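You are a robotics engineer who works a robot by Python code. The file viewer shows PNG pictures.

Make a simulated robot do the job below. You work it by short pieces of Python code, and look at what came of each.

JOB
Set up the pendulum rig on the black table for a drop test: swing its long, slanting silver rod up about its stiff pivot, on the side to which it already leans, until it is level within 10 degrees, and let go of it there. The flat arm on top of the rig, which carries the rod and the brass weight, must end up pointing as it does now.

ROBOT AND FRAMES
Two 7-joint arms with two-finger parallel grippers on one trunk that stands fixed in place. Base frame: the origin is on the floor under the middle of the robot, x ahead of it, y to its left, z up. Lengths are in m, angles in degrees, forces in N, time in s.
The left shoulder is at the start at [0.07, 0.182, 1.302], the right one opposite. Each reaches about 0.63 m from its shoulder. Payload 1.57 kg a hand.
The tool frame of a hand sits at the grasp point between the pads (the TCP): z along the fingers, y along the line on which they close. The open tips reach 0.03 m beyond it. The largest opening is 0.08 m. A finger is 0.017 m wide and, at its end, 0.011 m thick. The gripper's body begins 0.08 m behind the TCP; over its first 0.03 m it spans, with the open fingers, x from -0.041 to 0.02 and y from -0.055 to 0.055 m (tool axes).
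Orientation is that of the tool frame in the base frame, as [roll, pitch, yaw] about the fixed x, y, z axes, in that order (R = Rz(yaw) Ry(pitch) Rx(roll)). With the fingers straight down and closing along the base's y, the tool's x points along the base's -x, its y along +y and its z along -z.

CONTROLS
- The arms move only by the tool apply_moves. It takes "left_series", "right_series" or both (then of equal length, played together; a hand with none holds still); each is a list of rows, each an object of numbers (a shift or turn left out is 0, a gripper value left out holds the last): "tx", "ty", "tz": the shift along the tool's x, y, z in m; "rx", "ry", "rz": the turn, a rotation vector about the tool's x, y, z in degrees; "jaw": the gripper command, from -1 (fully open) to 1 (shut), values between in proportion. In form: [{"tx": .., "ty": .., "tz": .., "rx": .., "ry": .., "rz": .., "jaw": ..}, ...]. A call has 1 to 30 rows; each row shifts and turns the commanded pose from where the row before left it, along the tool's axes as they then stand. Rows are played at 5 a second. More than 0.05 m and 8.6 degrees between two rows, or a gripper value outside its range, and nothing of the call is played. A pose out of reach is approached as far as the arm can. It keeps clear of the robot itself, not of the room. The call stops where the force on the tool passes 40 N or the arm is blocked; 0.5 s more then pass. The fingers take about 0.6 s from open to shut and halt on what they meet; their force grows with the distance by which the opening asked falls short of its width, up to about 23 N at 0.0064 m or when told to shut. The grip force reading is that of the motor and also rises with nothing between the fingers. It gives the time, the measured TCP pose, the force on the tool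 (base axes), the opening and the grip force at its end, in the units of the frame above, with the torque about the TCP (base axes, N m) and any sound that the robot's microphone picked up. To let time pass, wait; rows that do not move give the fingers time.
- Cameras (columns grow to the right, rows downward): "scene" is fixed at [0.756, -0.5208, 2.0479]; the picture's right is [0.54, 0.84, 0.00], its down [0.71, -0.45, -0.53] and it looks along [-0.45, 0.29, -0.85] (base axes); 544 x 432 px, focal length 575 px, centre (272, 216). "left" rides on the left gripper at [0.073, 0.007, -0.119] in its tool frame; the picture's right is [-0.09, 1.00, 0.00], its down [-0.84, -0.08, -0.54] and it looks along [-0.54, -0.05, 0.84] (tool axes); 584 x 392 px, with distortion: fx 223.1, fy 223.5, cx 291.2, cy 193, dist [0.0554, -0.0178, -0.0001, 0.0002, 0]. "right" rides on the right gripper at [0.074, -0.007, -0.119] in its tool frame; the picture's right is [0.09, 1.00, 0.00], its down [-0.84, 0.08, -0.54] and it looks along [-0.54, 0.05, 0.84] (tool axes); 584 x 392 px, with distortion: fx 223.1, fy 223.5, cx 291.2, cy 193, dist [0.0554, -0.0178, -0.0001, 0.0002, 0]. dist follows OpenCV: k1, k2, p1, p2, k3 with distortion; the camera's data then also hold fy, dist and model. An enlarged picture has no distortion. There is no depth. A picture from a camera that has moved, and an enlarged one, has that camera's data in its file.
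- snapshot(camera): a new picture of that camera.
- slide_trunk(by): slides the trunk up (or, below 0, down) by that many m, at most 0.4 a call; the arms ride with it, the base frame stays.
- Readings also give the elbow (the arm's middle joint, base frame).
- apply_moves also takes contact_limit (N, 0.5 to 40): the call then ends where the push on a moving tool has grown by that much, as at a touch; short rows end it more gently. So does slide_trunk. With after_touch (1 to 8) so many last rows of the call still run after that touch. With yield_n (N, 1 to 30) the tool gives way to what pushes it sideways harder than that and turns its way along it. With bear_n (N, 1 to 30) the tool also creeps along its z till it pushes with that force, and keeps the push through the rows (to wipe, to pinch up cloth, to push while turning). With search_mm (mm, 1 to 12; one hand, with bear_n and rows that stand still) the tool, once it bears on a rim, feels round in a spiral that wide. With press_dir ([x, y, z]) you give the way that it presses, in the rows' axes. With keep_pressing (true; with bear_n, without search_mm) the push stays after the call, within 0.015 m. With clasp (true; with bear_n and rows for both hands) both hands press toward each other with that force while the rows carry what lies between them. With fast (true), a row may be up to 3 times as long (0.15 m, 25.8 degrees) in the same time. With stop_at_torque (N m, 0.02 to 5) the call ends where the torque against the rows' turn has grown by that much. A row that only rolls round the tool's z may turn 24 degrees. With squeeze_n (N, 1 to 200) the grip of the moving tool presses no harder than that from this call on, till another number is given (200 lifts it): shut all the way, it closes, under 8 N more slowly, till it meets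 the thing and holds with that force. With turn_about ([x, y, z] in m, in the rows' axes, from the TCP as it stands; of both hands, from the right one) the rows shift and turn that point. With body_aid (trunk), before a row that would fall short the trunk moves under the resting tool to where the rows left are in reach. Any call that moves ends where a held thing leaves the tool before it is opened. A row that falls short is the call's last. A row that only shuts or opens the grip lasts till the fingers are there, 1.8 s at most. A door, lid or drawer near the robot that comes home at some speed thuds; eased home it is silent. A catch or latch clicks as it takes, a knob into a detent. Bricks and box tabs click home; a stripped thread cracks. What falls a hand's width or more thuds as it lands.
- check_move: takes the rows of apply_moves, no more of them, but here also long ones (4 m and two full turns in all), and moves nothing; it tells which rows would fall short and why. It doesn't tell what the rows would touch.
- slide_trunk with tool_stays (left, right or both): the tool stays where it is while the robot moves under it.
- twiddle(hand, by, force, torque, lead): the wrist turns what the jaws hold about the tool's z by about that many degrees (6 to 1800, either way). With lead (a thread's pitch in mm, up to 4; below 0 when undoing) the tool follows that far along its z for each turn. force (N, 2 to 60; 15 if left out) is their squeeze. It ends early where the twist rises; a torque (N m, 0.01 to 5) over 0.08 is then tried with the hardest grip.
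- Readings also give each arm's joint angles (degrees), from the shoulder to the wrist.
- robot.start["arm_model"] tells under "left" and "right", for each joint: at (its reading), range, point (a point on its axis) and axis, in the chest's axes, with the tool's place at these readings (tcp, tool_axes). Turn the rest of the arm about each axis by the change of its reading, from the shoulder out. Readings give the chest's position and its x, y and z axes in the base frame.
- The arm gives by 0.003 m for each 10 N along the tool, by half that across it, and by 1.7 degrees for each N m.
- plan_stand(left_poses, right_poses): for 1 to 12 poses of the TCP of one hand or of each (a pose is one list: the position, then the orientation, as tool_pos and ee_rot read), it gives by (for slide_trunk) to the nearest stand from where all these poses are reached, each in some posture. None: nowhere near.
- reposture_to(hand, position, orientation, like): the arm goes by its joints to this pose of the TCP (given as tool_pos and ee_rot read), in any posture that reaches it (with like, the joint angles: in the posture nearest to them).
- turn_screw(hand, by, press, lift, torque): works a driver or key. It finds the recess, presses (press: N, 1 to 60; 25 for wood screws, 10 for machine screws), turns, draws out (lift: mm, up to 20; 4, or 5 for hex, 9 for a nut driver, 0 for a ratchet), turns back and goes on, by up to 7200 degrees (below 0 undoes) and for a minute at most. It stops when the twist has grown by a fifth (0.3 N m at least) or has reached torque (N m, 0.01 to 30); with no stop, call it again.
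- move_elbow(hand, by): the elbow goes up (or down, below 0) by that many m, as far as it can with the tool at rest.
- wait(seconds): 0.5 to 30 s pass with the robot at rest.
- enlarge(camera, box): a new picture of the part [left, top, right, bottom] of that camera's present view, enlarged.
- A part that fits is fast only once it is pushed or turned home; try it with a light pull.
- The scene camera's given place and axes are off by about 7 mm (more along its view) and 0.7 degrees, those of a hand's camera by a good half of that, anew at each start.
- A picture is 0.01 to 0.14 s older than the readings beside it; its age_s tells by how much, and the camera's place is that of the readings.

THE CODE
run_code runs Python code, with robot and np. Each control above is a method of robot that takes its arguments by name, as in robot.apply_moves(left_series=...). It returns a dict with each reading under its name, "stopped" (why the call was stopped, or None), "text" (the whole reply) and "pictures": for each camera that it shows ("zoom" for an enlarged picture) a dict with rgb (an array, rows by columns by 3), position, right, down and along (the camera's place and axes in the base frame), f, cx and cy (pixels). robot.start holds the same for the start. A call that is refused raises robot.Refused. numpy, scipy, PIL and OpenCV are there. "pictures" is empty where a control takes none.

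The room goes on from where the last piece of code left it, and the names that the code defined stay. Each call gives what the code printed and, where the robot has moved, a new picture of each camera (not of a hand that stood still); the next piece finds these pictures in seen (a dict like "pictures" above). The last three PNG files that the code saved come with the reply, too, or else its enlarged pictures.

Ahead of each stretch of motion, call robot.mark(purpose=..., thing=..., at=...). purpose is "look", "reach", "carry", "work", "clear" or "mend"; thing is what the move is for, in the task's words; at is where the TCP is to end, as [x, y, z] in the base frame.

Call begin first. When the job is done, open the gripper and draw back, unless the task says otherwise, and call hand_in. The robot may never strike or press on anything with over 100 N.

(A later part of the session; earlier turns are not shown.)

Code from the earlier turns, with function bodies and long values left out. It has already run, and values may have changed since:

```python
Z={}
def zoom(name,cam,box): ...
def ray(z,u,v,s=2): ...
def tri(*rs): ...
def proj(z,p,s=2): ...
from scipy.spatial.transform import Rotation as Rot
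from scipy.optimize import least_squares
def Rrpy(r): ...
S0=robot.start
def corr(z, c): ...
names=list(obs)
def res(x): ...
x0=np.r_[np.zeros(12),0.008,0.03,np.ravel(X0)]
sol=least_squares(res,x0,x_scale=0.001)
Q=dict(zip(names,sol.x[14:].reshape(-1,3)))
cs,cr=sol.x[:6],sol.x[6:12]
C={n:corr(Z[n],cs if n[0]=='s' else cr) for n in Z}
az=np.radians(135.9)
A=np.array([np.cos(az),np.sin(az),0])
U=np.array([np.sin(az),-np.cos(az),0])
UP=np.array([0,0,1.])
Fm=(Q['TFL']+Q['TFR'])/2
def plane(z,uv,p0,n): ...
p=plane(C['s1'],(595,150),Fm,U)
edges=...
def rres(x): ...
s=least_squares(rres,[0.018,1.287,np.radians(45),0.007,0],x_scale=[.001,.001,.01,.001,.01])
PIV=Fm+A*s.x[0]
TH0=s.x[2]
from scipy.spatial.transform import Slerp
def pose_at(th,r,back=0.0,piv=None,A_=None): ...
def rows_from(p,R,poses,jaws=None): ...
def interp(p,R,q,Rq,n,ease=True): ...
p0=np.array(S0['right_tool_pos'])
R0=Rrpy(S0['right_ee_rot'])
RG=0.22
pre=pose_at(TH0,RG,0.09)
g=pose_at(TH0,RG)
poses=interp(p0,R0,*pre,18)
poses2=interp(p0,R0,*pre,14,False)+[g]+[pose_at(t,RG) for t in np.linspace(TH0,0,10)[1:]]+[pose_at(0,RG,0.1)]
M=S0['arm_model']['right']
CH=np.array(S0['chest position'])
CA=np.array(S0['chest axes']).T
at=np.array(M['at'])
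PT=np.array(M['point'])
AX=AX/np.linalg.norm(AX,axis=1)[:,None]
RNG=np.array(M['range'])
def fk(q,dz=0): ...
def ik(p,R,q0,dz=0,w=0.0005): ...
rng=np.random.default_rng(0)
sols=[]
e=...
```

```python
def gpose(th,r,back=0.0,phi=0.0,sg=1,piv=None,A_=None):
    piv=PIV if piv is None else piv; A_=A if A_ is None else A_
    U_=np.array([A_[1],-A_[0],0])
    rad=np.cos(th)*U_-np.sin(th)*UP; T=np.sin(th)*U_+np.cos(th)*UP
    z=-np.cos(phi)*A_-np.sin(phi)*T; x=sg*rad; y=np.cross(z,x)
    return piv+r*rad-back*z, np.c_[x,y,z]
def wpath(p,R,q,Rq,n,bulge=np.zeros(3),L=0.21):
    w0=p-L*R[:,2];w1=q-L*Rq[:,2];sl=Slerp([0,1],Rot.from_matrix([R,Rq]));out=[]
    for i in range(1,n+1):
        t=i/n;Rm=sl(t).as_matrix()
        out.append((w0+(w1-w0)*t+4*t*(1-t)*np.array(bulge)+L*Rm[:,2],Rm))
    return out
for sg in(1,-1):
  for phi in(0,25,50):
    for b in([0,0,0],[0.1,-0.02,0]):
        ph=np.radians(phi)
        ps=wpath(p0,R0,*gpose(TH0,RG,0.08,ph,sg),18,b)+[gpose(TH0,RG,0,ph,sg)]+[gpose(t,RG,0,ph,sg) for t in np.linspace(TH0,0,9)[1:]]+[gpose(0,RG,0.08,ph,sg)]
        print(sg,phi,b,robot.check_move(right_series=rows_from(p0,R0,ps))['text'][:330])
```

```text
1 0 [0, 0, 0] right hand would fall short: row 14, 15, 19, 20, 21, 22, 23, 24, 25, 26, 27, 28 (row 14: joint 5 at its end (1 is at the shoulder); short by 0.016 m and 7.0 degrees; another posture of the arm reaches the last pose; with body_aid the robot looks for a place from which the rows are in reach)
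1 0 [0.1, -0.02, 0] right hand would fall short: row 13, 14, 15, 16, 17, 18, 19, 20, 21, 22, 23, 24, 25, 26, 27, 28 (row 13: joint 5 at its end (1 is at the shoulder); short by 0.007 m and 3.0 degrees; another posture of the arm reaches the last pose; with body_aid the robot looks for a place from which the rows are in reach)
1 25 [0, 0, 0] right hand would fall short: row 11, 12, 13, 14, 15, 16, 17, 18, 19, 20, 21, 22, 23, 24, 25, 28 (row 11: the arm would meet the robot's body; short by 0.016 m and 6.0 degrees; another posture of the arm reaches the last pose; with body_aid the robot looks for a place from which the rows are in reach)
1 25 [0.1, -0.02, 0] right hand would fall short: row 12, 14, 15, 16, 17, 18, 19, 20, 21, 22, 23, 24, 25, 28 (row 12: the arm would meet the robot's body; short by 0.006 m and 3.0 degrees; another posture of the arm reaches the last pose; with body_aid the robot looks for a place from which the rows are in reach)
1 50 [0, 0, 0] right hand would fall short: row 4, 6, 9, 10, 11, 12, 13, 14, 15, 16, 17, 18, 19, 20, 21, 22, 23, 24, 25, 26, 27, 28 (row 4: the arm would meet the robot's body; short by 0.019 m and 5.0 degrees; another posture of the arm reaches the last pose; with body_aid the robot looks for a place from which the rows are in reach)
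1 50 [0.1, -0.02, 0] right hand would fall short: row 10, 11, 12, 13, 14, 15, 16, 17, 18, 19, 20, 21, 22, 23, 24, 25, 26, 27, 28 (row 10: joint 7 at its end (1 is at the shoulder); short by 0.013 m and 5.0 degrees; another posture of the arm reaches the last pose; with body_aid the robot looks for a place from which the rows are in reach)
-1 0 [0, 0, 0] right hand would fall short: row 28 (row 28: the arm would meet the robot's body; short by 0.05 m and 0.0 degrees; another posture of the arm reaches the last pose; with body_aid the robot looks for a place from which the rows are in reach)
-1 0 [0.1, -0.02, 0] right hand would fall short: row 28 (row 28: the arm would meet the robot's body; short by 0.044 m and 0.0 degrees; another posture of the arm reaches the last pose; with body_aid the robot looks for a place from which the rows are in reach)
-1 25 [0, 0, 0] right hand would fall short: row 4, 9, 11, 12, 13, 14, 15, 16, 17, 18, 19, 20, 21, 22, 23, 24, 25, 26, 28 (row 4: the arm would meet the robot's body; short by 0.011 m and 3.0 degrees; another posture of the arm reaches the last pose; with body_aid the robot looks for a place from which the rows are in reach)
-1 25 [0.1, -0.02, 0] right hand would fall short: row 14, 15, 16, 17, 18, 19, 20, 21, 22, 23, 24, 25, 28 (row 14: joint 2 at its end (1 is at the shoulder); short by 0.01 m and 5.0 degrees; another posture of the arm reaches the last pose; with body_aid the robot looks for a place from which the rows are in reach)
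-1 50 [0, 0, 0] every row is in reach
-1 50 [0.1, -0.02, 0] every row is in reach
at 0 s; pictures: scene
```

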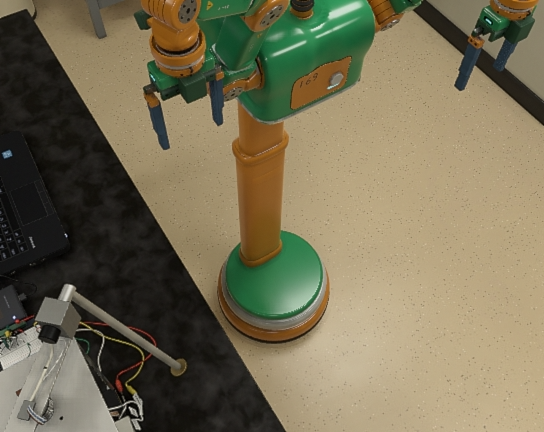

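```python
def segd(p,a,b):
    t=np.clip((p-a)@(b-a)/((b-a)@(b-a)),0,1);return np.linalg.norm(p-a-t*(b-a))
END=PIV+0.293*(np.cos(TH0)*U-np.sin(TH0)*UP)
hp=[np.array([0,sy*0.046,z]) for sy in(-1,1) for z in np.linspace(-0.08,0.03,6)]+[np.array([x,y,-0.08]) for x in(-0.041,0.02) for y in(-0.055,0,0.055)]+[np.array([0.074,0,-0.119])]
def clear(ps):
    for i,(p,R) in enumerate(ps):
        W=[p+R@h for h in hp]
        print(i+1,p.round(3),'rod %.3f'%min(segd(w,PIV,END) for w in W),'blk %.3f'%min(np.linalg.norm(w-Fm+[0,0,.02]) for w in W),'miny %.3f'%min(w[1] for w in W),'wrist',(p-0.21*R[:,2]).round(3))
for phi in(35,40,45,50,55,60):
  for r in(0.2,0.22,0.24):
        ph=np.radians(phi);sg=-1
        ps=wpath(p0,R0,*gpose(TH0,r,0.08,ph,sg),18,[0.04,0,0])+[gpose(TH0,r,0,ph,sg)]+[gpose(t,r,0,ph,sg) for t in np.linspace(TH0,-0.08,9)[1:]]+[gpose(0,r,0.09,ph,sg)]
        print(phi,r,robot.check_move(right_series=rows_from(p0,R0,ps))['text'][:170])
ph=np.radians(50)
ps=wpath(p0,R0,*gpose(TH0,RG,0.08,ph,-1),18,[0.04,0,0])
clear(ps+[gpose(TH0,RG,0,ph,-1)])
q=at.copy()
for p,R in ps+[gpose(TH0,RG,0,ph,-1)]+[gpose(t,RG,0,ph,-1) for t in np.linspace(TH0,0,9)[1:]]:
    q,e=ik(p,R,q,w=0.002);print(q.round(0),round(e,3),fk(q)[2][3].round(3))
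```

```text
35 0.2 right hand would fall short: row 10, 13, 14, 15, 16, 17, 18, 19, 20, 21, 22 (row 10: the arm would meet the robot's body; short by 0.018 m and 6.0 degrees; another postur
35 0.22 right hand would fall short: row 10, 13, 14, 15, 16, 17, 18, 19, 20, 21, 22 (row 10: the arm would meet the robot's body; short by 0.017 m and 6.0 degrees; another postur
35 0.24 right hand would fall short: row 10, 12, 14, 15, 16, 17, 18, 19 (row 10: the arm would meet the robot's body; short by 0.017 m and 5.0 degrees; another posture of the arm
40 0.2 right hand would fall short: row 13, 15, 16, 17, 18 (row 13: the arm would meet the robot's body; short by 0.014 m and 5.0 degrees; another posture of the arm reaches the
40 0.22 right hand would fall short: row 13, 15, 17, 18 (row 13: the arm would meet the robot's body; short by 0.015 m and 5.0 degrees; another posture of the arm reaches the las
40 0.24 right hand would fall short: row 13, 17, 18 (row 13: the arm would meet the robot's body; short by 0.007 m and 3.0 degrees; another posture of the arm reaches the last po
45 0.2 right hand would fall short: row 14 (row 14: the arm would meet the robot's body; short by 0.013 m and 5.0 degrees; another posture of the arm reaches the last pose; with
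45 0.22 every row is in reach
45 0.24 every row is in reach
50 0.2 every row is in reach
50 0.22 every row is in reach
50 0.24 every row is in reach
55 0.2 every row is in reach
55 0.22 every row is in reach
55 0.24 every row is in reach
60 0.2 every row is in reach
60 0.22 every row is in reach
60 0.24 every row is in reach
1 [ 0.226 -0.321  1.377] rod 0.235 blk 0.254 miny -0.372 wrist [ 0.235 -0.308  1.587]
2 [ 0.235 -0.329  1.356] rod 0.218 blk 0.237 miny -0.378 wrist [ 0.252 -0.304  1.563]
3 [ 0.245 -0.338  1.335] rod 0.201 blk 0.221 miny -0.388 wrist [ 0.268 -0.299  1.54 ]
4 [ 0.254 -0.347  1.316] rod 0.185 blk 0.207 miny -0.398 wrist [ 0.284 -0.295  1.517]
5 [ 0.263 -0.356  1.297] rod 0.169 blk 0.194 miny -0.407 wrist [ 0.298 -0.291  1.494]
6 [ 0.272 -0.365  1.28 ] rod 0.153 blk 0.183 miny -0.416 wrist [ 0.311 -0.286  1.471]
7 [ 0.282 -0.373  1.263] rod 0.138 blk 0.174 miny -0.425 wrist [ 0.323 -0.282  1.447]
8 [ 0.291 -0.382  1.247] rod 0.124 blk 0.168 miny -0.433 wrist [ 0.335 -0.277  1.424]
9 [ 0.301 -0.39   1.233] rod 0.110 blk 0.164 miny -0.441 wrist [ 0.345 -0.273  1.401]
10 [ 0.31  -0.398  1.218] rod 0.098 blk 0.162 miny -0.448 wrist [ 0.354 -0.268  1.378]
11 [ 0.32  -0.405  1.205] rod 0.086 blk 0.163 miny -0.453 wrist [ 0.362 -0.264  1.355]
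12 [ 0.33  -0.411  1.192] rod 0.077 blk 0.167 miny -0.458 wrist [ 0.37  -0.259  1.331]
13 [ 0.34  -0.417  1.179] rod 0.069 blk 0.173 miny -0.462 wrist [ 0.376 -0.255  1.308]
14 [ 0.35  -0.422  1.167] rod 0.064 blk 0.181 miny -0.465 wrist [ 0.381 -0.251  1.285]
15 [ 0.36  -0.425  1.155] rod 0.062 blk 0.191 miny -0.467 wrist [ 0.386 -0.246  1.262]
16 [ 0.37  -0.428  1.144] rod 0.062 blk 0.203 miny -0.467 wrist [ 0.389 -0.242  1.239]
17 [ 0.38  -0.43   1.132] rod 0.064 blk 0.216 miny -0.466 wrist [ 0.391 -0.237  1.215]
18 [ 0.39  -0.43   1.121] rod 0.068 blk 0.231 miny -0.464 wrist [ 0.393 -0.233  1.192]
19 [ 0.388 -0.505  1.093] rod 0.047 blk 0.198 miny -0.539 wrist [ 0.392 -0.308  1.165]
[157. -16. 101.  79.  23. 108. 107.] 0.0 [ 0.157 -0.143  1.5  ]
[154. -18. 103.  84.  23. 100. 105.] 0.0 [ 0.167 -0.134  1.493]
[151. -20. 105.  89.  23.  93. 103.] 0.0 [ 0.177 -0.127  1.485]
[148. -22. 108.  92.  24.  87. 101.] 0.0 [ 0.187 -0.121  1.477]
[145. -23. 109.  95.  24.  80. 100.] 0.0 [ 0.197 -0.117  1.468]
[143. -23. 114.  97.  22.  73. 101.] 0.001 [ 0.202 -0.116  1.464]
[141. -23. 118.  98.  19.  67. 102.] 0.0 [ 0.209 -0.115  1.458]
[138. -23. 121.  99.  17.  61. 104.] 0.0 [ 0.217 -0.114  1.45 ]
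[135. -23. 124.  99.  15.  56. 105.] 0.0 [ 0.225 -0.114  1.441]
[131. -23. 126.  99.  12.  51. 107.] 0.0 [ 0.234 -0.113  1.43 ]
[128. -23. 127.  98.   9.  47. 110.] 0.0 [ 0.243 -0.113  1.418]
[123. -23. 129.  97.   5.  43. 114.] 0.0 [ 0.251 -0.113  1.405]
[119. -23. 130.  96.   0.  40. 118.] 0.0 [ 0.258 -0.113  1.391]
[115. -23. 131.  94.  -5.  38. 123.] 0.0 [ 0.264 -0.112  1.376]
[110. -23. 131.  91. -11.  36. 128.] 0.0 [ 0.269 -0.112  1.36 ]
[106. -23. 131.  89. -17.  36. 133.] 0.001 [ 0.273 -0.112  1.343]
[101. -23. 131.  86. -23.  36. 138.] 0.0 [ 0.276 -0.112  1.326]
[ 96. -23. 130.  82. -28.  36. 142.] 0.0 [ 0.277 -0.113  1.308]
[ 87.  -7. 126.  69. -31.  32. 142.] 0.001 [ 0.287 -0.174  1.276]
[ 95.  -8. 130.  72. -29.  30. 139.] 0.0 [ 0.288 -0.169  1.308]
[104.  -8. 135.  74. -27.  29. 136.] 0.0 [ 0.285 -0.168  1.34 ]
[113.  -7. 139.  75. -25.  29. 133.] 0.0 [ 0.277 -0.172  1.372]
[121.  -4. 144.  76. -23.  30. 129.] 0.0 [ 0.265 -0.179  1.401]
[129.  -1. 147.  76. -20.  32. 125.] 0.0 [ 0.251 -0.189  1.425]
[135.   0. 147.  75. -10.  33. 117.] 0.0 [ 0.237 -0.195  1.444]
[141.   3. 147.  73.  -3.  36. 111.] 0.0 [ 0.221 -0.204  1.459]
[146.   6. 147.  70.   3.  39. 106.] 0.0 [ 0.206 -0.216  1.471]
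at 0 s; pictures: scene
```

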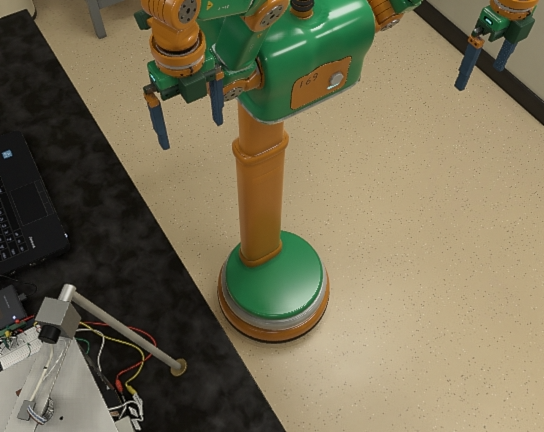

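```python
PH=np.radians(55)
cam0=S0['pictures']['right']
cp=R0.T@(cam0['position']-p0);cR=R0.T@np.c_[cam0['right'],cam0['down'],cam0['along']]
def hproj(p,R,X):
    q=(R@cR).T@(X-p-R@cp);return np.array([291+223*q[0]/q[2],193+223*q[1]/q[2]]).round()
PS=wpath(p0,R0,*gpose(TH0,RG,0.08,PH,-1),18,[0.04,0,0])
for i,(p,R) in enumerate(PS): print(i+1,p.round(3),hproj(p,R,PIV),hproj(p,R,END))
print(np.array([[np.linalg.norm([r['tx'],r['ty'],r['tz']]),np.linalg.norm([r['rx'],r['ry'],r['rz']])] for r in rows_from(p0,R0,PS)]).max(0))
```

```text
1 [ 0.227 -0.32   1.377] [ 60. 188.] [218. 174.]
2 [ 0.237 -0.328  1.356] [ 49. 176.] [222. 178.]
3 [ 0.247 -0.336  1.336] [ 39. 162.] [226. 181.]
4 [ 0.257 -0.344  1.317] [ 29. 145.] [229. 184.]
5 [ 0.266 -0.353  1.298] [ 20. 123.] [232. 188.]
6 [ 0.276 -0.361  1.281] [12. 98.] [236. 191.]
7 [ 0.286 -0.37   1.265] [ 8. 68.] [239. 194.]
8 [ 0.296 -0.378  1.249] [ 6. 33.] [242. 197.]
9 [ 0.305 -0.386  1.234] [ 9. -6.] [245. 200.]
10 [ 0.315 -0.394  1.22 ] [ 18. -49.] [249. 202.]
11 [ 0.325 -0.401  1.206] [ 33. -96.] [252. 205.]
12 [ 0.335 -0.408  1.193] [  55. -145.] [255. 207.]
13 [ 0.345 -0.414  1.181] [  85. -195.] [259. 208.]
14 [ 0.356 -0.419  1.169] [ 124. -244.] [263. 209.]
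15 [ 0.366 -0.424  1.157] [ 170. -289.] [268. 210.]
16 [ 0.376 -0.427  1.145] [ 223. -328.] [272. 209.]
17 [ 0.386 -0.43   1.134] [ 280. -359.] [278. 208.]
18 [ 0.396 -0.431  1.122] [ 340. -381.] [284. 206.]
[0.0256 5.1939]
at 0 s; pictures: none, as the robot has not moved
```

```python
def wpath2(p,R,q,Rq,n,bulge=np.zeros(3),L=0.21):
    w0=p-L*R[:,2];w1=q-L*Rq[:,2];sl=Slerp([0,1],Rot.from_matrix([R,Rq]));out=[]
    for i in range(1,n+1):
        t=i/n;t=0.45*t+0.55*(3*t*t-2*t**3);t=min(t,1.0);Rm=sl(t).as_matrix()
        out.append((w0+(w1-w0)*t+4*t*(1-t)*np.array(bulge)+L*Rm[:,2],Rm))
    return out
PRE=gpose(TH0,RG,0.08,PH,-1)
PS=wpath2(p0,R0,*PRE,18,[0.04,0,0])
rows=rows_from(p0,R0,PS,[-1]*18)
t=robot.check_move(right_series=rows)['text'];print(t)
if 'every row' in t:
    robot.mark(purpose='reach',thing='silver rod',at=[float(v) for v in gpose(TH0,RG,0,PH,-1)[0]])
    r1=robot.apply_moves(right_series=rows);print(r1['text'])
    print(PRE[0],Rot.from_matrix(PRE[1]).as_euler('xyz',degrees=True))
```

```text
every row is in reach
t: 4.9
left_tool_pos: [0.3368, 0.1826, 1.3657]
left_ee_rot: [180.0, -0.1, -180.0]
left_wrist_force: [-0.7, -0.1, 0.1]
left_ft_torque: [-0.01, 0.01, 0.0]
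left_gripper_width: 0.08
left_gripper_force: 0.2
left_joint angles: [151.4, 27.0, -120.9, 64.0, -43.0, 115.4, -147.3]
left_elbow: [0.1771, 0.264, 1.4739]
right_tool_pos: [0.3953, -0.4303, 1.1235]
right_ee_rot: [-145.0, -63.4, -134.0]
right_wrist_force: [-0.2, -0.5, 0.3]
right_ft_torque: [0.02, 0.03, -0.01]
right_gripper_width: 0.0796
right_gripper_force: 0.1
right_joint angles: [92.1, -22.4, 122.1, 75.3, -10.5, 42.4, 126.9]
right_elbow: [0.2792, -0.1161, 1.296]
right joints allow a turn about the tool's z of: [50.0, -320.0]
trunk travel left (down, up): [-0.94, 0.0]
chest position: [0.0047, 0.0006, 1.3019]
chest axes: [[1.0, 0.0, -0.003], [0.0, 1.0, 0.0], [0.003, 0.0, 1.0]]
[ 0.3962 -0.4313  1.1224] [-145.      -63.5347 -134.1   ]
at 5 s; pictures: scene, right
```

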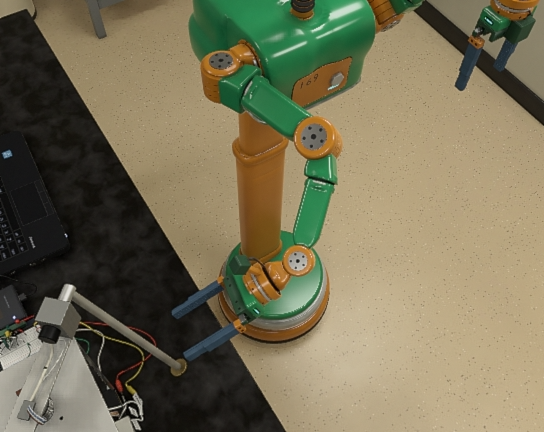

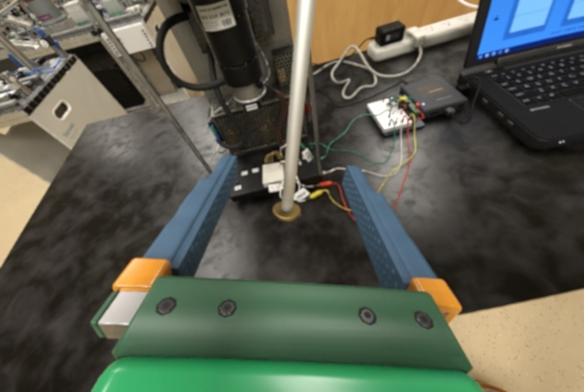

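```python
R1=Rrpy(r1['right_ee_rot']);p1=np.array(r1['right_tool_pos'])
def zoom2(name,cam,box,rd):
    z=zoom(name,cam,box); z['cam']=cam; z['Rt']=Rrpy(rd['right_ee_rot']); return z
zoom2('r5','right',[200,0,400,134],r1)
zoom2('r6','right',[220,130,370,230],r1)
zoom2('s6','scene',[145,275,275,378],r1)
for n in('r5','r6'):
    c=corr(Z[n],cr)
    for r_ in(0.14,0.18,0.22,0.26,0.2893): print(n,r_,proj(c,gpose(TH0,r_)[0]))
c=corr(Z['s6'],cs)
for sy in(-1,1):
    for sx in(-1,1): print(sy,sx,proj(c,p1+R1@[sx*0.008,sy*0.0398,0.03]))
```

```text
r5 {'f': 660.5, 'cx': 266.7, 'cy': 558.3} (391, 584, 3)
r6 {'f': 874.2, 'cx': 277.2, 'cy': 245.9} (391, 584, 3)
s6 {'f': 2405.7, 'cx': 531.4, 'cy': -246.4} (432, 544, 3)
r5 0.14 [587.0578 237.867 ]
r5 0.18 [556.0489 576.2848]
r5 0.22 [531.4859 844.3545]
r5 0.26 [ 511.5482 1061.946 ]
r5 0.2893 [ 499.1724 1197.0106]
r6 0.14 [ 625.2566 -671.4024]
r6 0.18 [ 584.215 -223.492]
r6 0.22 [551.7049 131.3096]
r6 0.26 [525.3165 419.3013]
r6 0.2893 [508.9365 598.0651]
-1 -1 [359.7671 683.6866]
-1 1 [316.5467 652.3059]
1 -1 [269.3573 377.332 ]
1 1 [227.5015 344.1719]
at 5 s; pictures: r5.png, r6.png, s6.png
```

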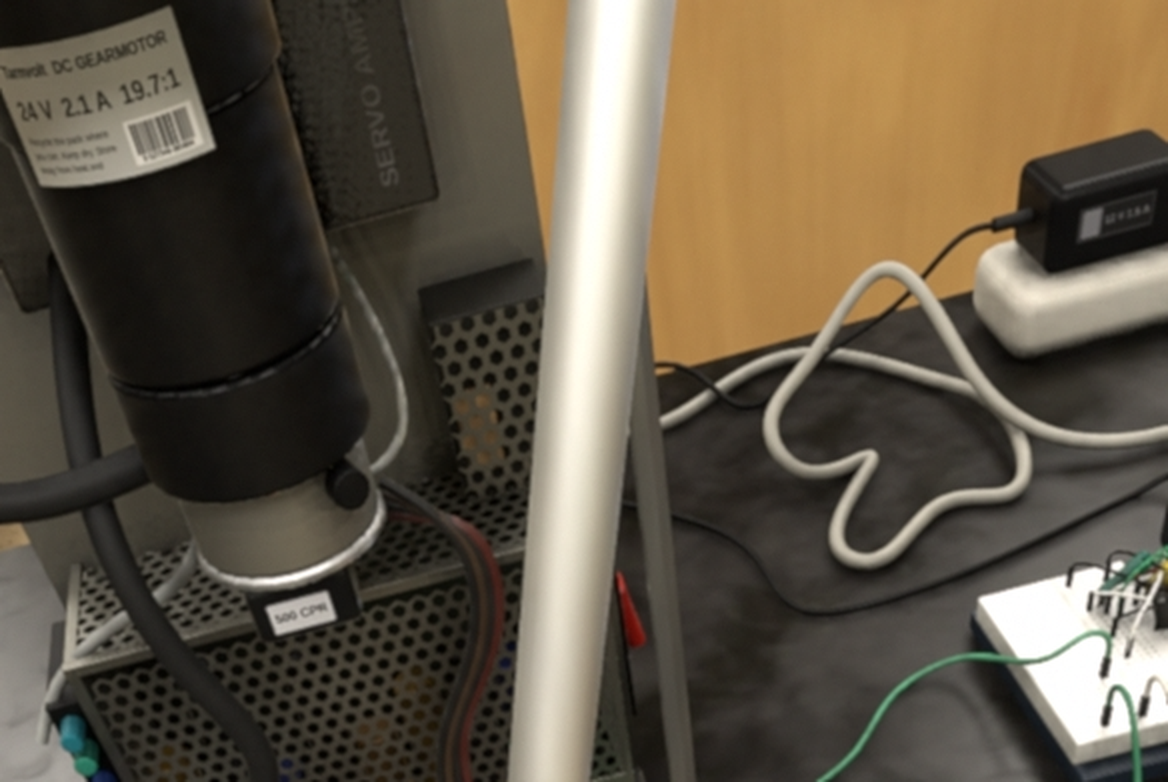

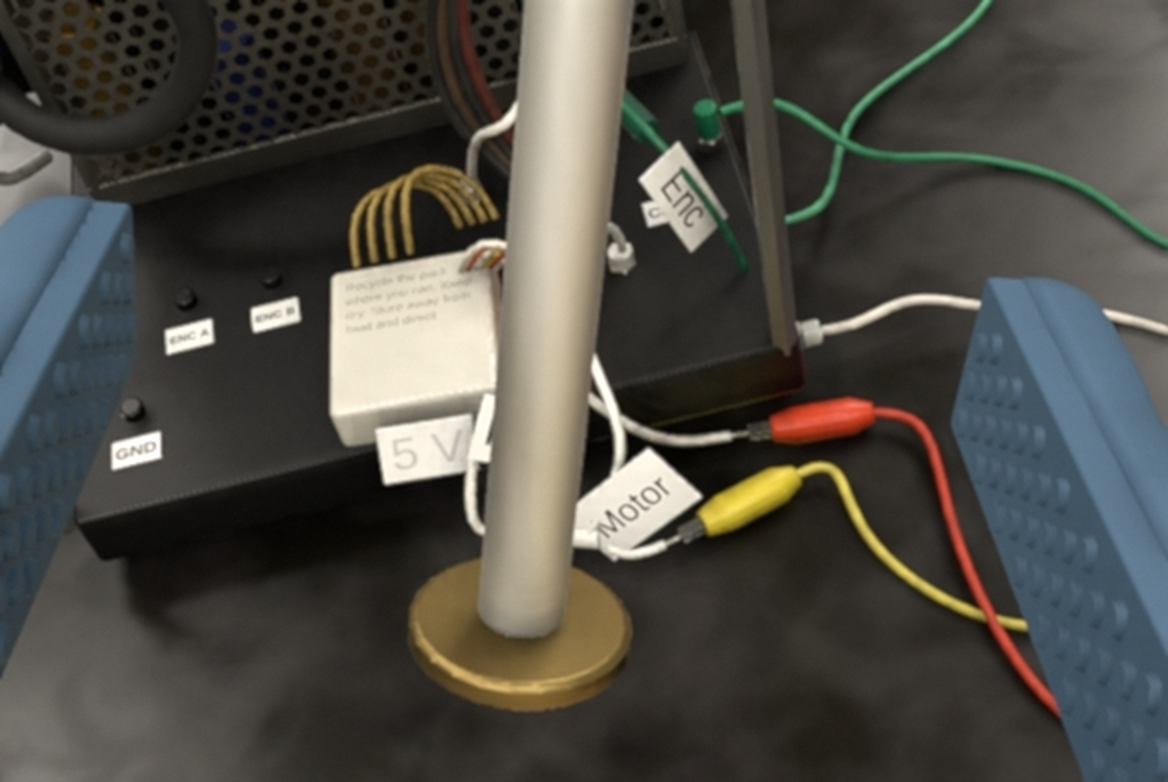

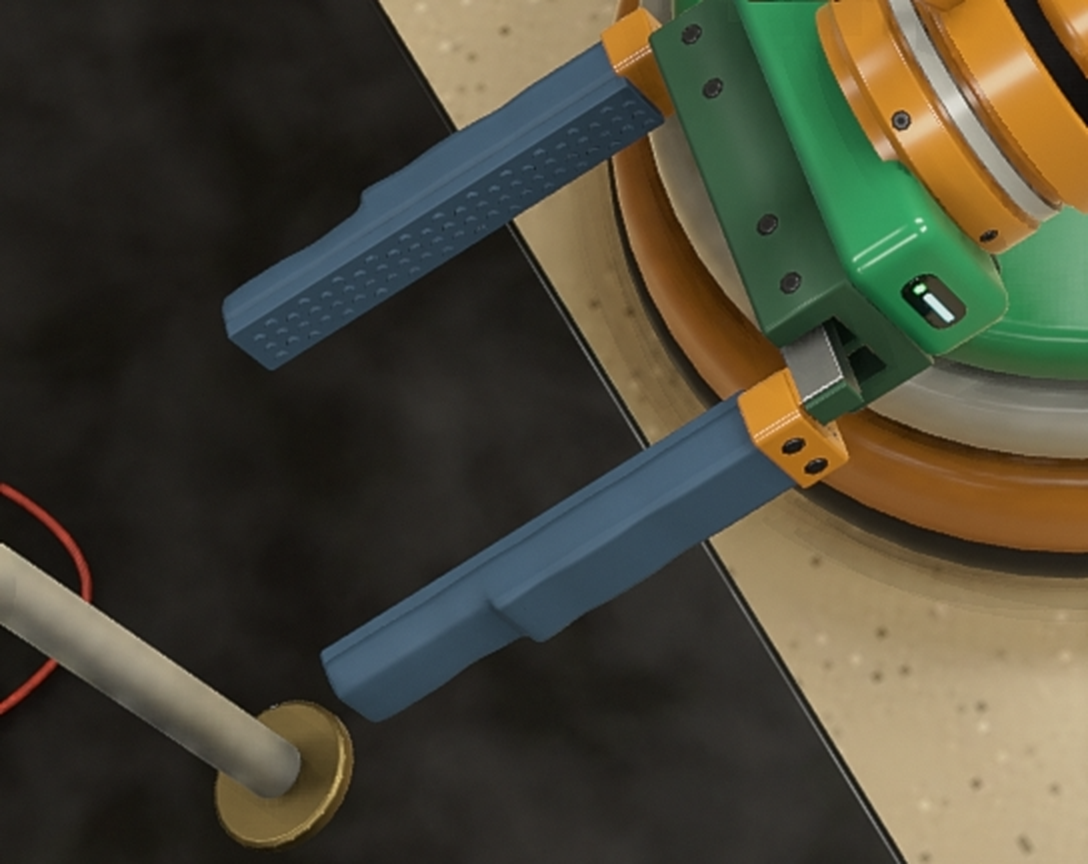

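```python
edges['r5']=[(568,0),(531,500),(508,781),(676,0),(650,240),(592,781)]
edges['r6']=[(524,0),(497,380),(480,600),(633,0),(597,320),(566,610)]
def res2(x):
    n0=len(x0); r=list(res(x[:n0])); cs,cr,w,zt=x[:6],x[6:12],x[12],x[13]
    C={n:corr(Z[n],cs if n[0]=='s' else cr) for n in Z}
    Q=dict(zip(names,x[14:n0].reshape(-1,3)))
    for sx,sy,uv in[(1,1,(229,337)),(-1,1,(272,370)),(1,-1,(321,655))]:
        r+=list((proj(C['s6'],p1+R1@[sx*w,sy*0.0398,zt])-uv)/3)
    d,h,th,rr,a_,L=x[n0:]
    A_=np.array([np.cos(a_),np.sin(a_),0]);U_=np.array([A_[1],-A_[0],0])
    r+=[(Q['TFL']-Q['TBL'])@U_/0.0003,(Q['TFR']-Q['TBR'])@U_/0.0003,(Q['TFR']-Q['TFL'])@A_/0.0003,(Q['TBR']-Q['TBL'])@A_/0.0003]
    F=(Q['TFL']+Q['TFR'])/2;F[2]=h;pv=F+A_*d;v=np.cos(th)*U_-np.sin(th)*UP
    for n,l in edges.items():
        for uv in l:
            o,dd=ray(C[n],*uv); nn=np.cross(dd,v);nn/=np.linalg.norm(nn)
            r.append((abs((pv-o)@nn)-rr)/0.0005)
    r+=list((proj(C['r6'],pv+L*v)-(520,622))/5)+list((proj(C['s3'],pv+L*v)-(706,567))/5)
    r+=list((proj(C['r1'],F+0.030*A_)-(469,202))/5)
    return np.array(r)
sol2=least_squares(res2,np.r_[sol.x,0.021,1.289,TH0,0.006,az,0.289],x_scale=0.001)
x=sol2.x;print(sol2.cost,res2(x).round(1));cs,cr=x[:6],x[6:12];print(cs,cr)
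Q=dict(zip(names,x[14:len(x0)].reshape(-1,3)))
d,h,TH0,rr,az,LROD=x[len(x0):]
A=np.array([np.cos(az),np.sin(az),0]);U=np.array([A[1],-A[0],0]);Fm=(Q['TFL']+Q['TFR'])/2
old=PIV.copy();PIV=Fm+A*d;PIV[2]=h
print(old,PIV,np.degrees(TH0),np.degrees(az),rr,LROD)
G=gpose(TH0,RG,0,PH,-1);print(G[0],R1.T@(G[0]-p1))
ps=interp(p1,R1,*G,4)+[gpose(t,RG,0,PH,-1) for t in np.linspace(TH0,-0.05,21)[1:]]+[gpose(0,RG,0.1,PH,-1)]
print(robot.check_move(right_series=rows_from(p1,R1,ps))['text'])
```

```text
31.07169750663673 [ 0.2 -0.5  0.   1.5 -1.5  0.3  0.6 -0.3  0.1  0.2  0.4  0.9 -0.1 -0.4
 -1.2  0.8 -1.6  0.5  1.2 -1.   1.1 -0.7  0.  -0.4  1.4  0.5  1.4  0.9
 -0.4 -0.4 -0.3 -0.2  0.5  0.1 -0.4  0.  -0.   0.   0.4 -0.4  0.7 -0.
 -0.5 -0.   0.7  0.2 -0.6  0.3 -0.  -0.1  0.2  0.1 -0.3 -0.1  0.5  0.2
 -0.6 -0.2  0.7  0.4 -0.4 -0.   0.5  0.2  0.5 -0.1 -0.3 -0.   0.1  0.5
  1.5 -0.1  1.3 -0.5 -1.7  0.3  0.3 -0.1 -0.1  0.1  1.2  0.8 -0.1 -0.
  0.6  0.7  0.6  0.3 -0.2  0.2  0.9 -4.2  1.  -1.  -1.  -0.1 -0.4  0.1
  0.3  0.4  0.9  0.2 -0.3 -0.2 -0.1 -0.3 -0.1  0.2  0.6 -0.8 -0.3 -0.9
  0.7]
[ 0.0012 -0.0024  0.0002  0.0127 -0.0131  0.0028] [ 0.0019 -0.0009  0.0003  0.0012  0.0023  0.0046]
[ 0.3201 -0.5758  1.2902] [ 0.319  -0.5759  1.2889] 63.63201871285172 136.0396039542134 0.0062184103553775665 0.29357113915997574
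[ 0.3869 -0.5056  1.0918] [-0.0015  0.0011  0.0821]
every row is in reach
at 5 s; pictures: scene
```

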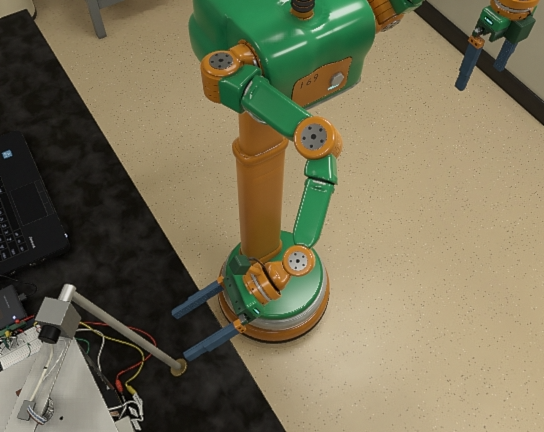

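```python
ps=interp(p1,R1,*G,5)
rows=rows_from(p1,R1,ps,[-1,-0.8,-0.5,-0.2,0.1])+[{'jaw':0.5},{'jaw':1.0},{'jaw':1.0}]
robot.mark(purpose='reach',thing='silver rod',at=[float(v) for v in G[0]])
r2=robot.apply_moves(right_series=rows);print(r2['text'])
print(G[0],Rot.from_matrix(G[1]).as_euler('xyz',degrees=True))
zoom2('s1b','scene',[10,272,120,360],r2)
zoom2('s7','scene',[100,290,240,400],r2)
```

```text
t: 7.4
left_tool_pos: [0.3365, 0.1822, 1.3658]
left_ee_rot: [180.0, -0.1, -180.0]
left_wrist_force: [-0.4, -0.1, -0.3]
left_mean force: [0.28, -0.13, -0.01]
left_ft_torque: [-0.03, 0.02, 0.02]
left_gripper_width: 0.08
left_gripper_force: 0.0
left_joint angles: [151.4, 27.0, -120.9, 64.0, -43.0, 115.4, -147.3]
left_elbow: [0.1771, 0.264, 1.4739]
right_tool_pos: [0.3862, -0.5083, 1.0917]
right_ee_rot: [-144.8, -63.6, -134.4]
right_wrist_force: [-0.1, -0.3, 0.5]
right_mean force: [0.22, -0.29, 0.99]
right_ft_torque: [-0.04, -0.04, 0.0]
right_gripper_width: 0.0124
right_gripper_force: 23.3
right_joint angles: [82.7, -6.3, 118.1, 62.3, -9.9, 36.9, 126.4]
right_elbow: [0.2861, -0.1779, 1.2641]
right joints allow a turn about the tool's z of: [70.0, -320.0]
trunk travel left (down, up): [-0.94, 0.0]
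chest position: [0.0042, 0.0002, 1.302]
chest axes: [[1.0, 0.0, -0.0026], [0.0, 1.0, 0.0003], [0.0026, -0.0003, 1.0]]
[ 0.3869 -0.5056  1.0918] [-145.      -63.632  -133.9604]
s1b {'f': 2822.2, 'cx': 1288.2, 'cy': -274.9} (432, 544, 3)
s7 {'f': 2233.9, 'cx': 668.3, 'cy': -285.3} (432, 544, 3)
at 7 s; pictures: scene, right, s1b.png, s7.png
```

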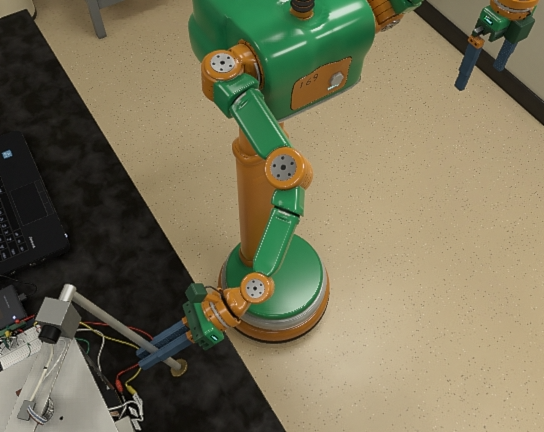

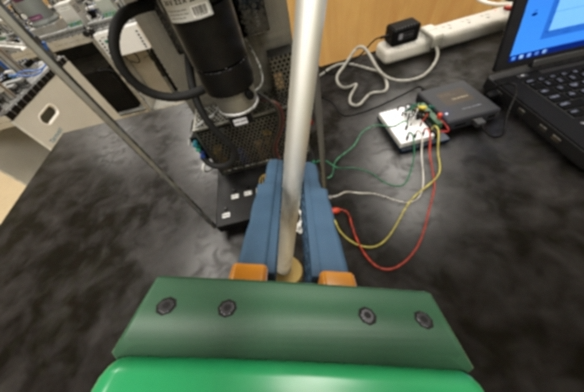

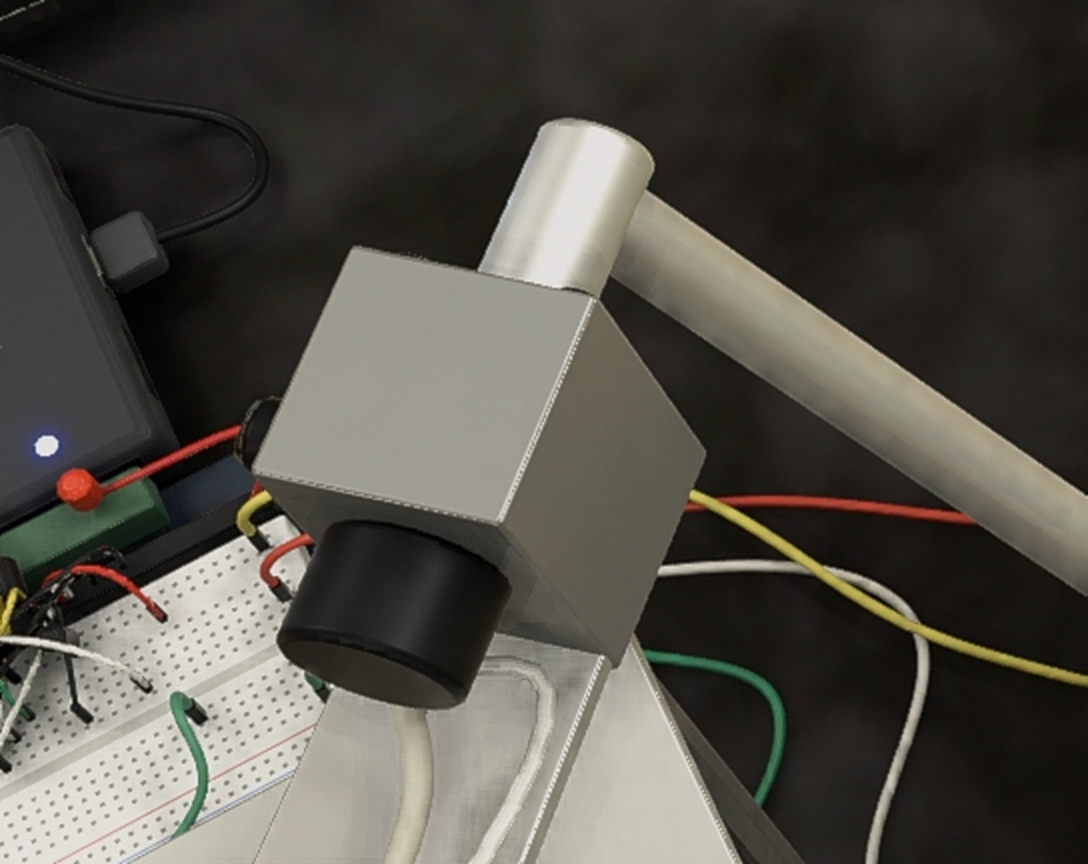

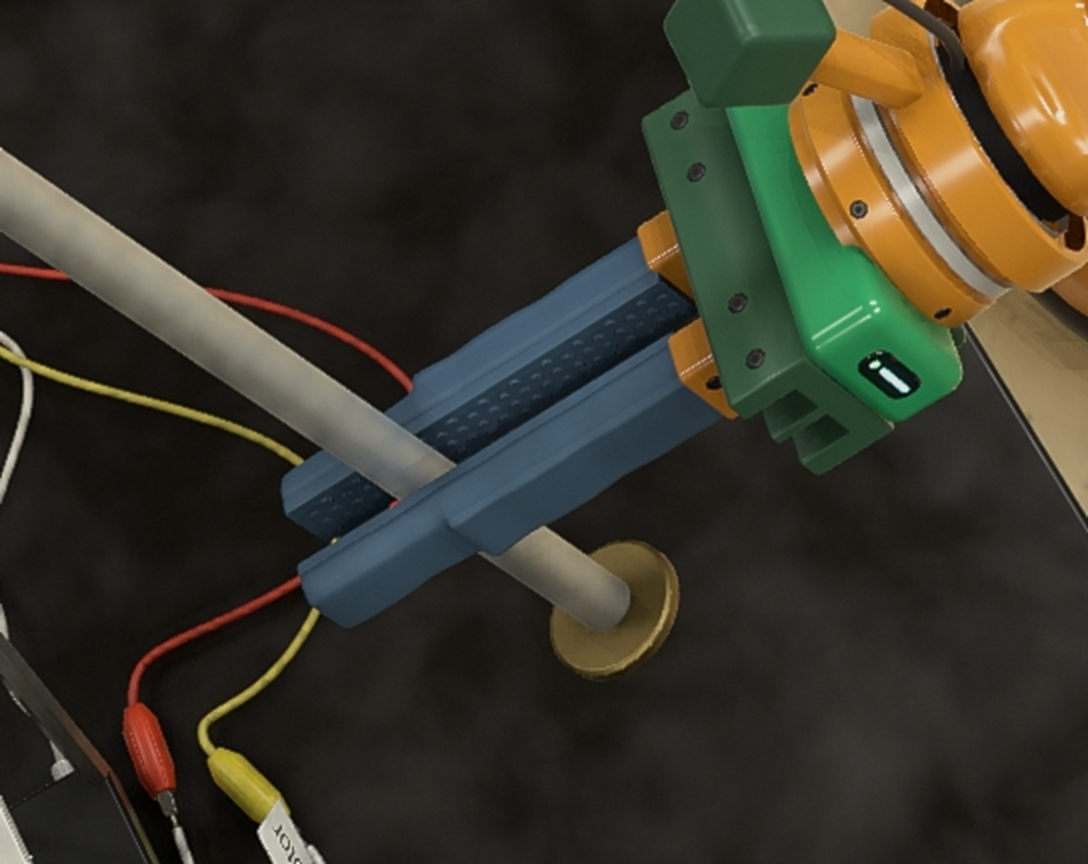

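```python
def cur(rd): return np.array(rd['right_tool_pos']),Rrpy(rd['right_ee_rot'])
def arc(p,R,angs):
    out=[]
    for a_ in angs:
        Rm=Rot.from_rotvec(-A*np.radians(a_)).as_matrix();out.append((PIV+Rm@(p-PIV),Rm@R))
    return out
p2,R2=cur(r2)
full=arc(p2,R2,[np.degrees(TH0)])[0]
ps=arc(p2,R2,np.cumsum([1,2,3,3,3,3,3,2]))
robot.mark(purpose='work',thing='silver rod',at=[float(v) for v in full[0]])
r3=robot.apply_moves(right_series=rows_from(p2,R2,ps));print(r3['text'])
print(ps[-1][0],Rot.from_matrix(ps[-1][1]).as_euler('xyz',degrees=True))
zoom2('s1c','scene',[10,272,120,360],r3)
zoom2('s8','scene',[0,240,260,432],r3)
```

```text
t: 9.8
left_tool_pos: [0.3377, 0.1792, 1.3669]
left_ee_rot: [179.8, -0.1, 179.9]
left_wrist_force: [0.1, -0.7, -1.5]
left_ft_torque: [0.05, -0.03, -0.01]
left_gripper_width: 0.08
left_gripper_force: 0.0
left_joint angles: [151.4, 27.4, -120.7, 64.9, -43.1, 115.0, -146.8]
left_elbow: [0.1761, 0.2647, 1.4808]
right_tool_pos: [0.4302, -0.4627, 1.1385]
right_ee_rot: [-145.0, -43.9, -134.0]
right_wrist_force: [0.9, -0.9, -0.3]
right_ft_torque: [-0.03, 0.03, -0.08]
right_gripper_width: 0.0002
right_gripper_force: 17.1
right_joint angles: [104.8, -8.8, 129.4, 70.0, -5.1, 34.7, 118.4]
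right_elbow: [0.2824, -0.1634, 1.3465]
right joints allow a turn about the tool's z of: [90.0, -310.0]
trunk travel left (down, up): [-0.943, -0.003]
chest position: [0.0047, -0.0036, 1.305]
chest axes: [[1.0, -0.0001, -0.0036], [0.0001, 1.0, 0.0022], [0.0036, -0.0022, 1.0]]
stopped in row 8 (right hand): the held thing left the tool; the commanded pose is now the measured one
[ 0.429  -0.4639  1.1362] [-145.0076  -43.6004 -134.2303]
s1c {'f': 2822.2, 'cx': 1288.2, 'cy': -274.9} (432, 544, 3)
s8 {'f': 1202.9, 'cx': 569.1, 'cy': -19.9} (432, 544, 3)
at 10 s; pictures: scene, right, left, s1c.png, s8.png
```

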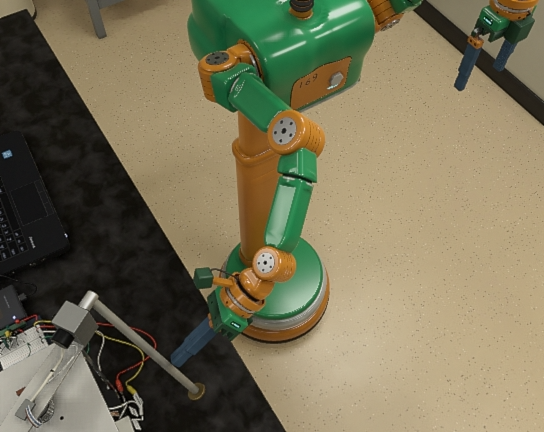

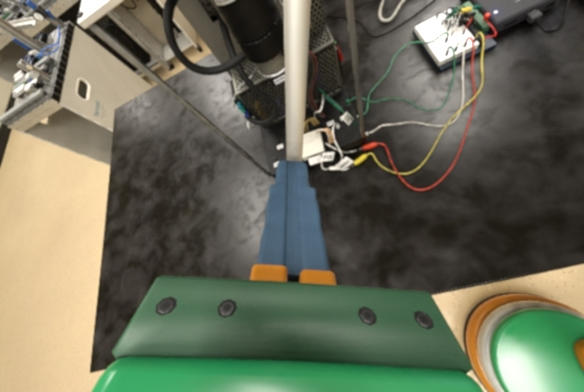

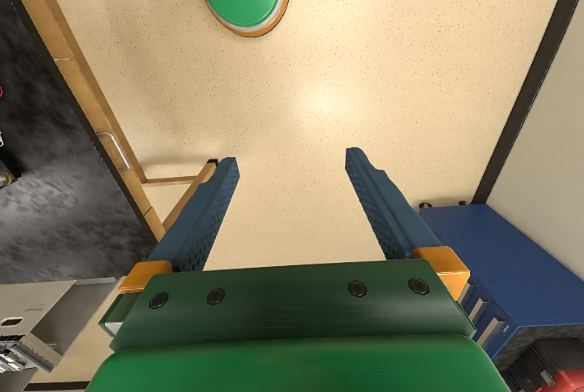

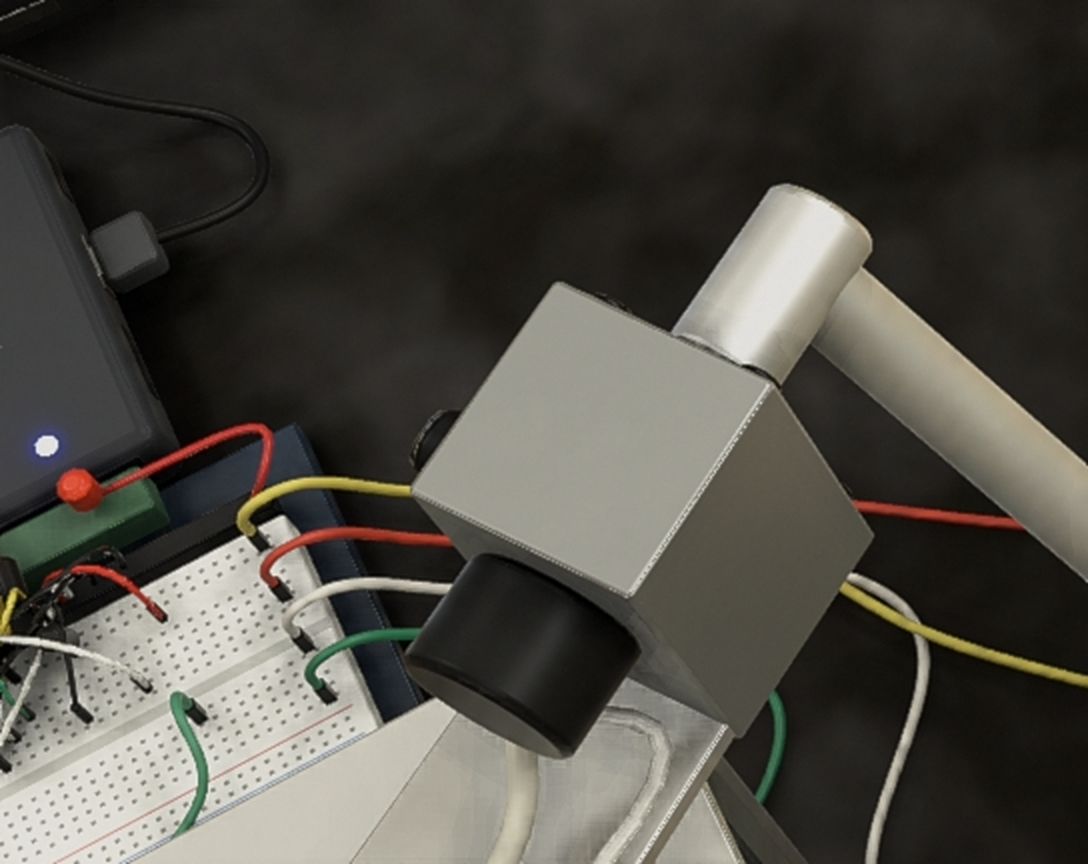

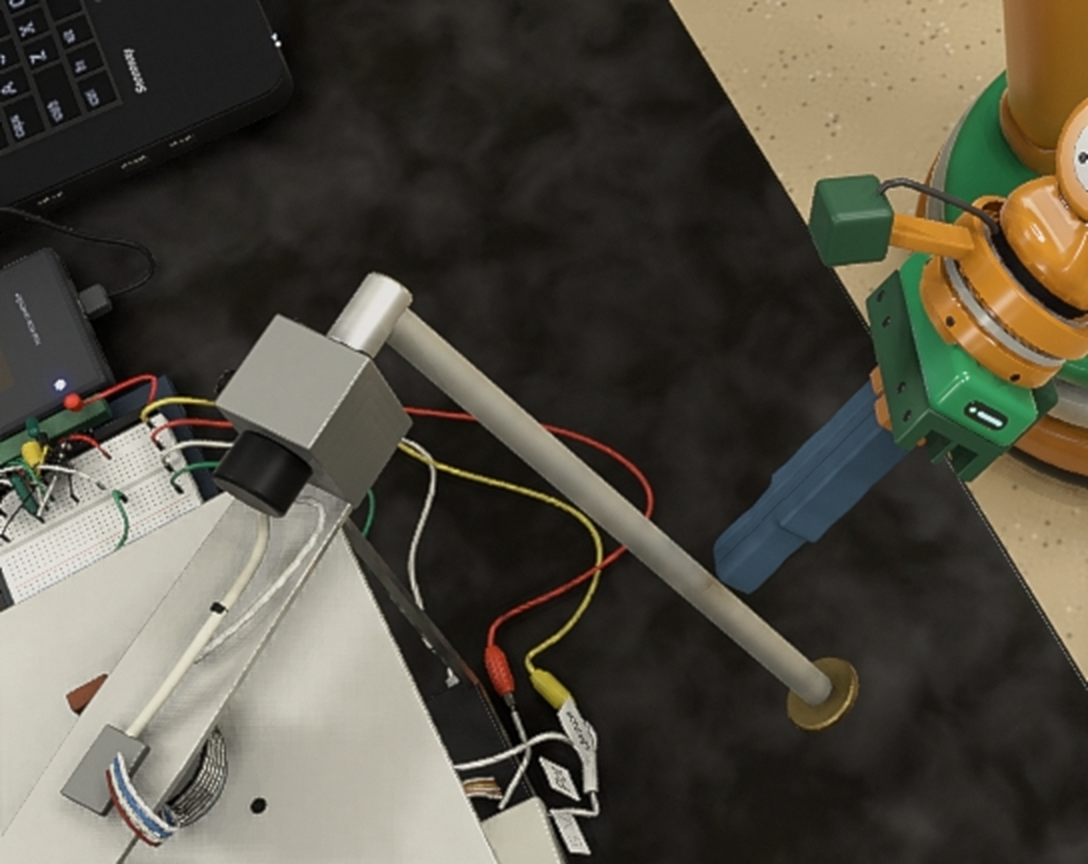

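```python
p3,R3=cur(r3)
zoom2('r7','right',[200,0,400,170],r3)
zoom2('s9','scene',[140,340,230,412],r3)
zoom2('s2c','scene',[0,330,128,432],r3)
C={n:corr(Z[n],cs if n[0]=='s' else cr) for n in Z}
top0=[(352,247),(595,297),(497,523),(250,470)]
top1=[(556,281),(778,386),(632,597),(411,491)]
def blk(n,uvs): return np.array([plane(C[n],uv,Q['TFL'],UP)[:2] for uv in uvs])
B0=blk('s1',top0);B1=blk('s1c',top1)
def rigid(B0,B1):
    a_=B0-B0.mean(0);b_=B1-B1.mean(0)
    ang=np.arctan2((a_[:,0]*b_[:,1]-a_[:,1]*b_[:,0]).sum(),(a_*b_).sum())
    Rm=np.array([[np.cos(ang),-np.sin(ang)],[np.sin(ang),np.cos(ang)]])
    return np.degrees(ang),np.linalg.solve(np.eye(2)-Rm,B1.mean(0)-Rm@B0.mean(0)),B1.mean(0)-B0.mean(0)
print(rigid(B0,B1))
print('hole',proj(C['s8'],Q['hole']))
```

```text
r7 {'f': 531.5, 'cx': 271.6, 'cy': 445.4} (391, 584, 3)
s9 {'f': 3449.4, 'cx': 794.0, 'cy': -744.0} (432, 544, 3)
s2c {'f': 2434.8, 'cx': 1152.0, 'cy': -482.8} (432, 544, 3)
(np.float64(-12.75339715951581), array([ 0.4327, -0.6837]), array([0.02 , 0.017]))
hole [256.6574 806.459 ]
at 10 s; pictures: r7.png, s9.png, s2c.png
```

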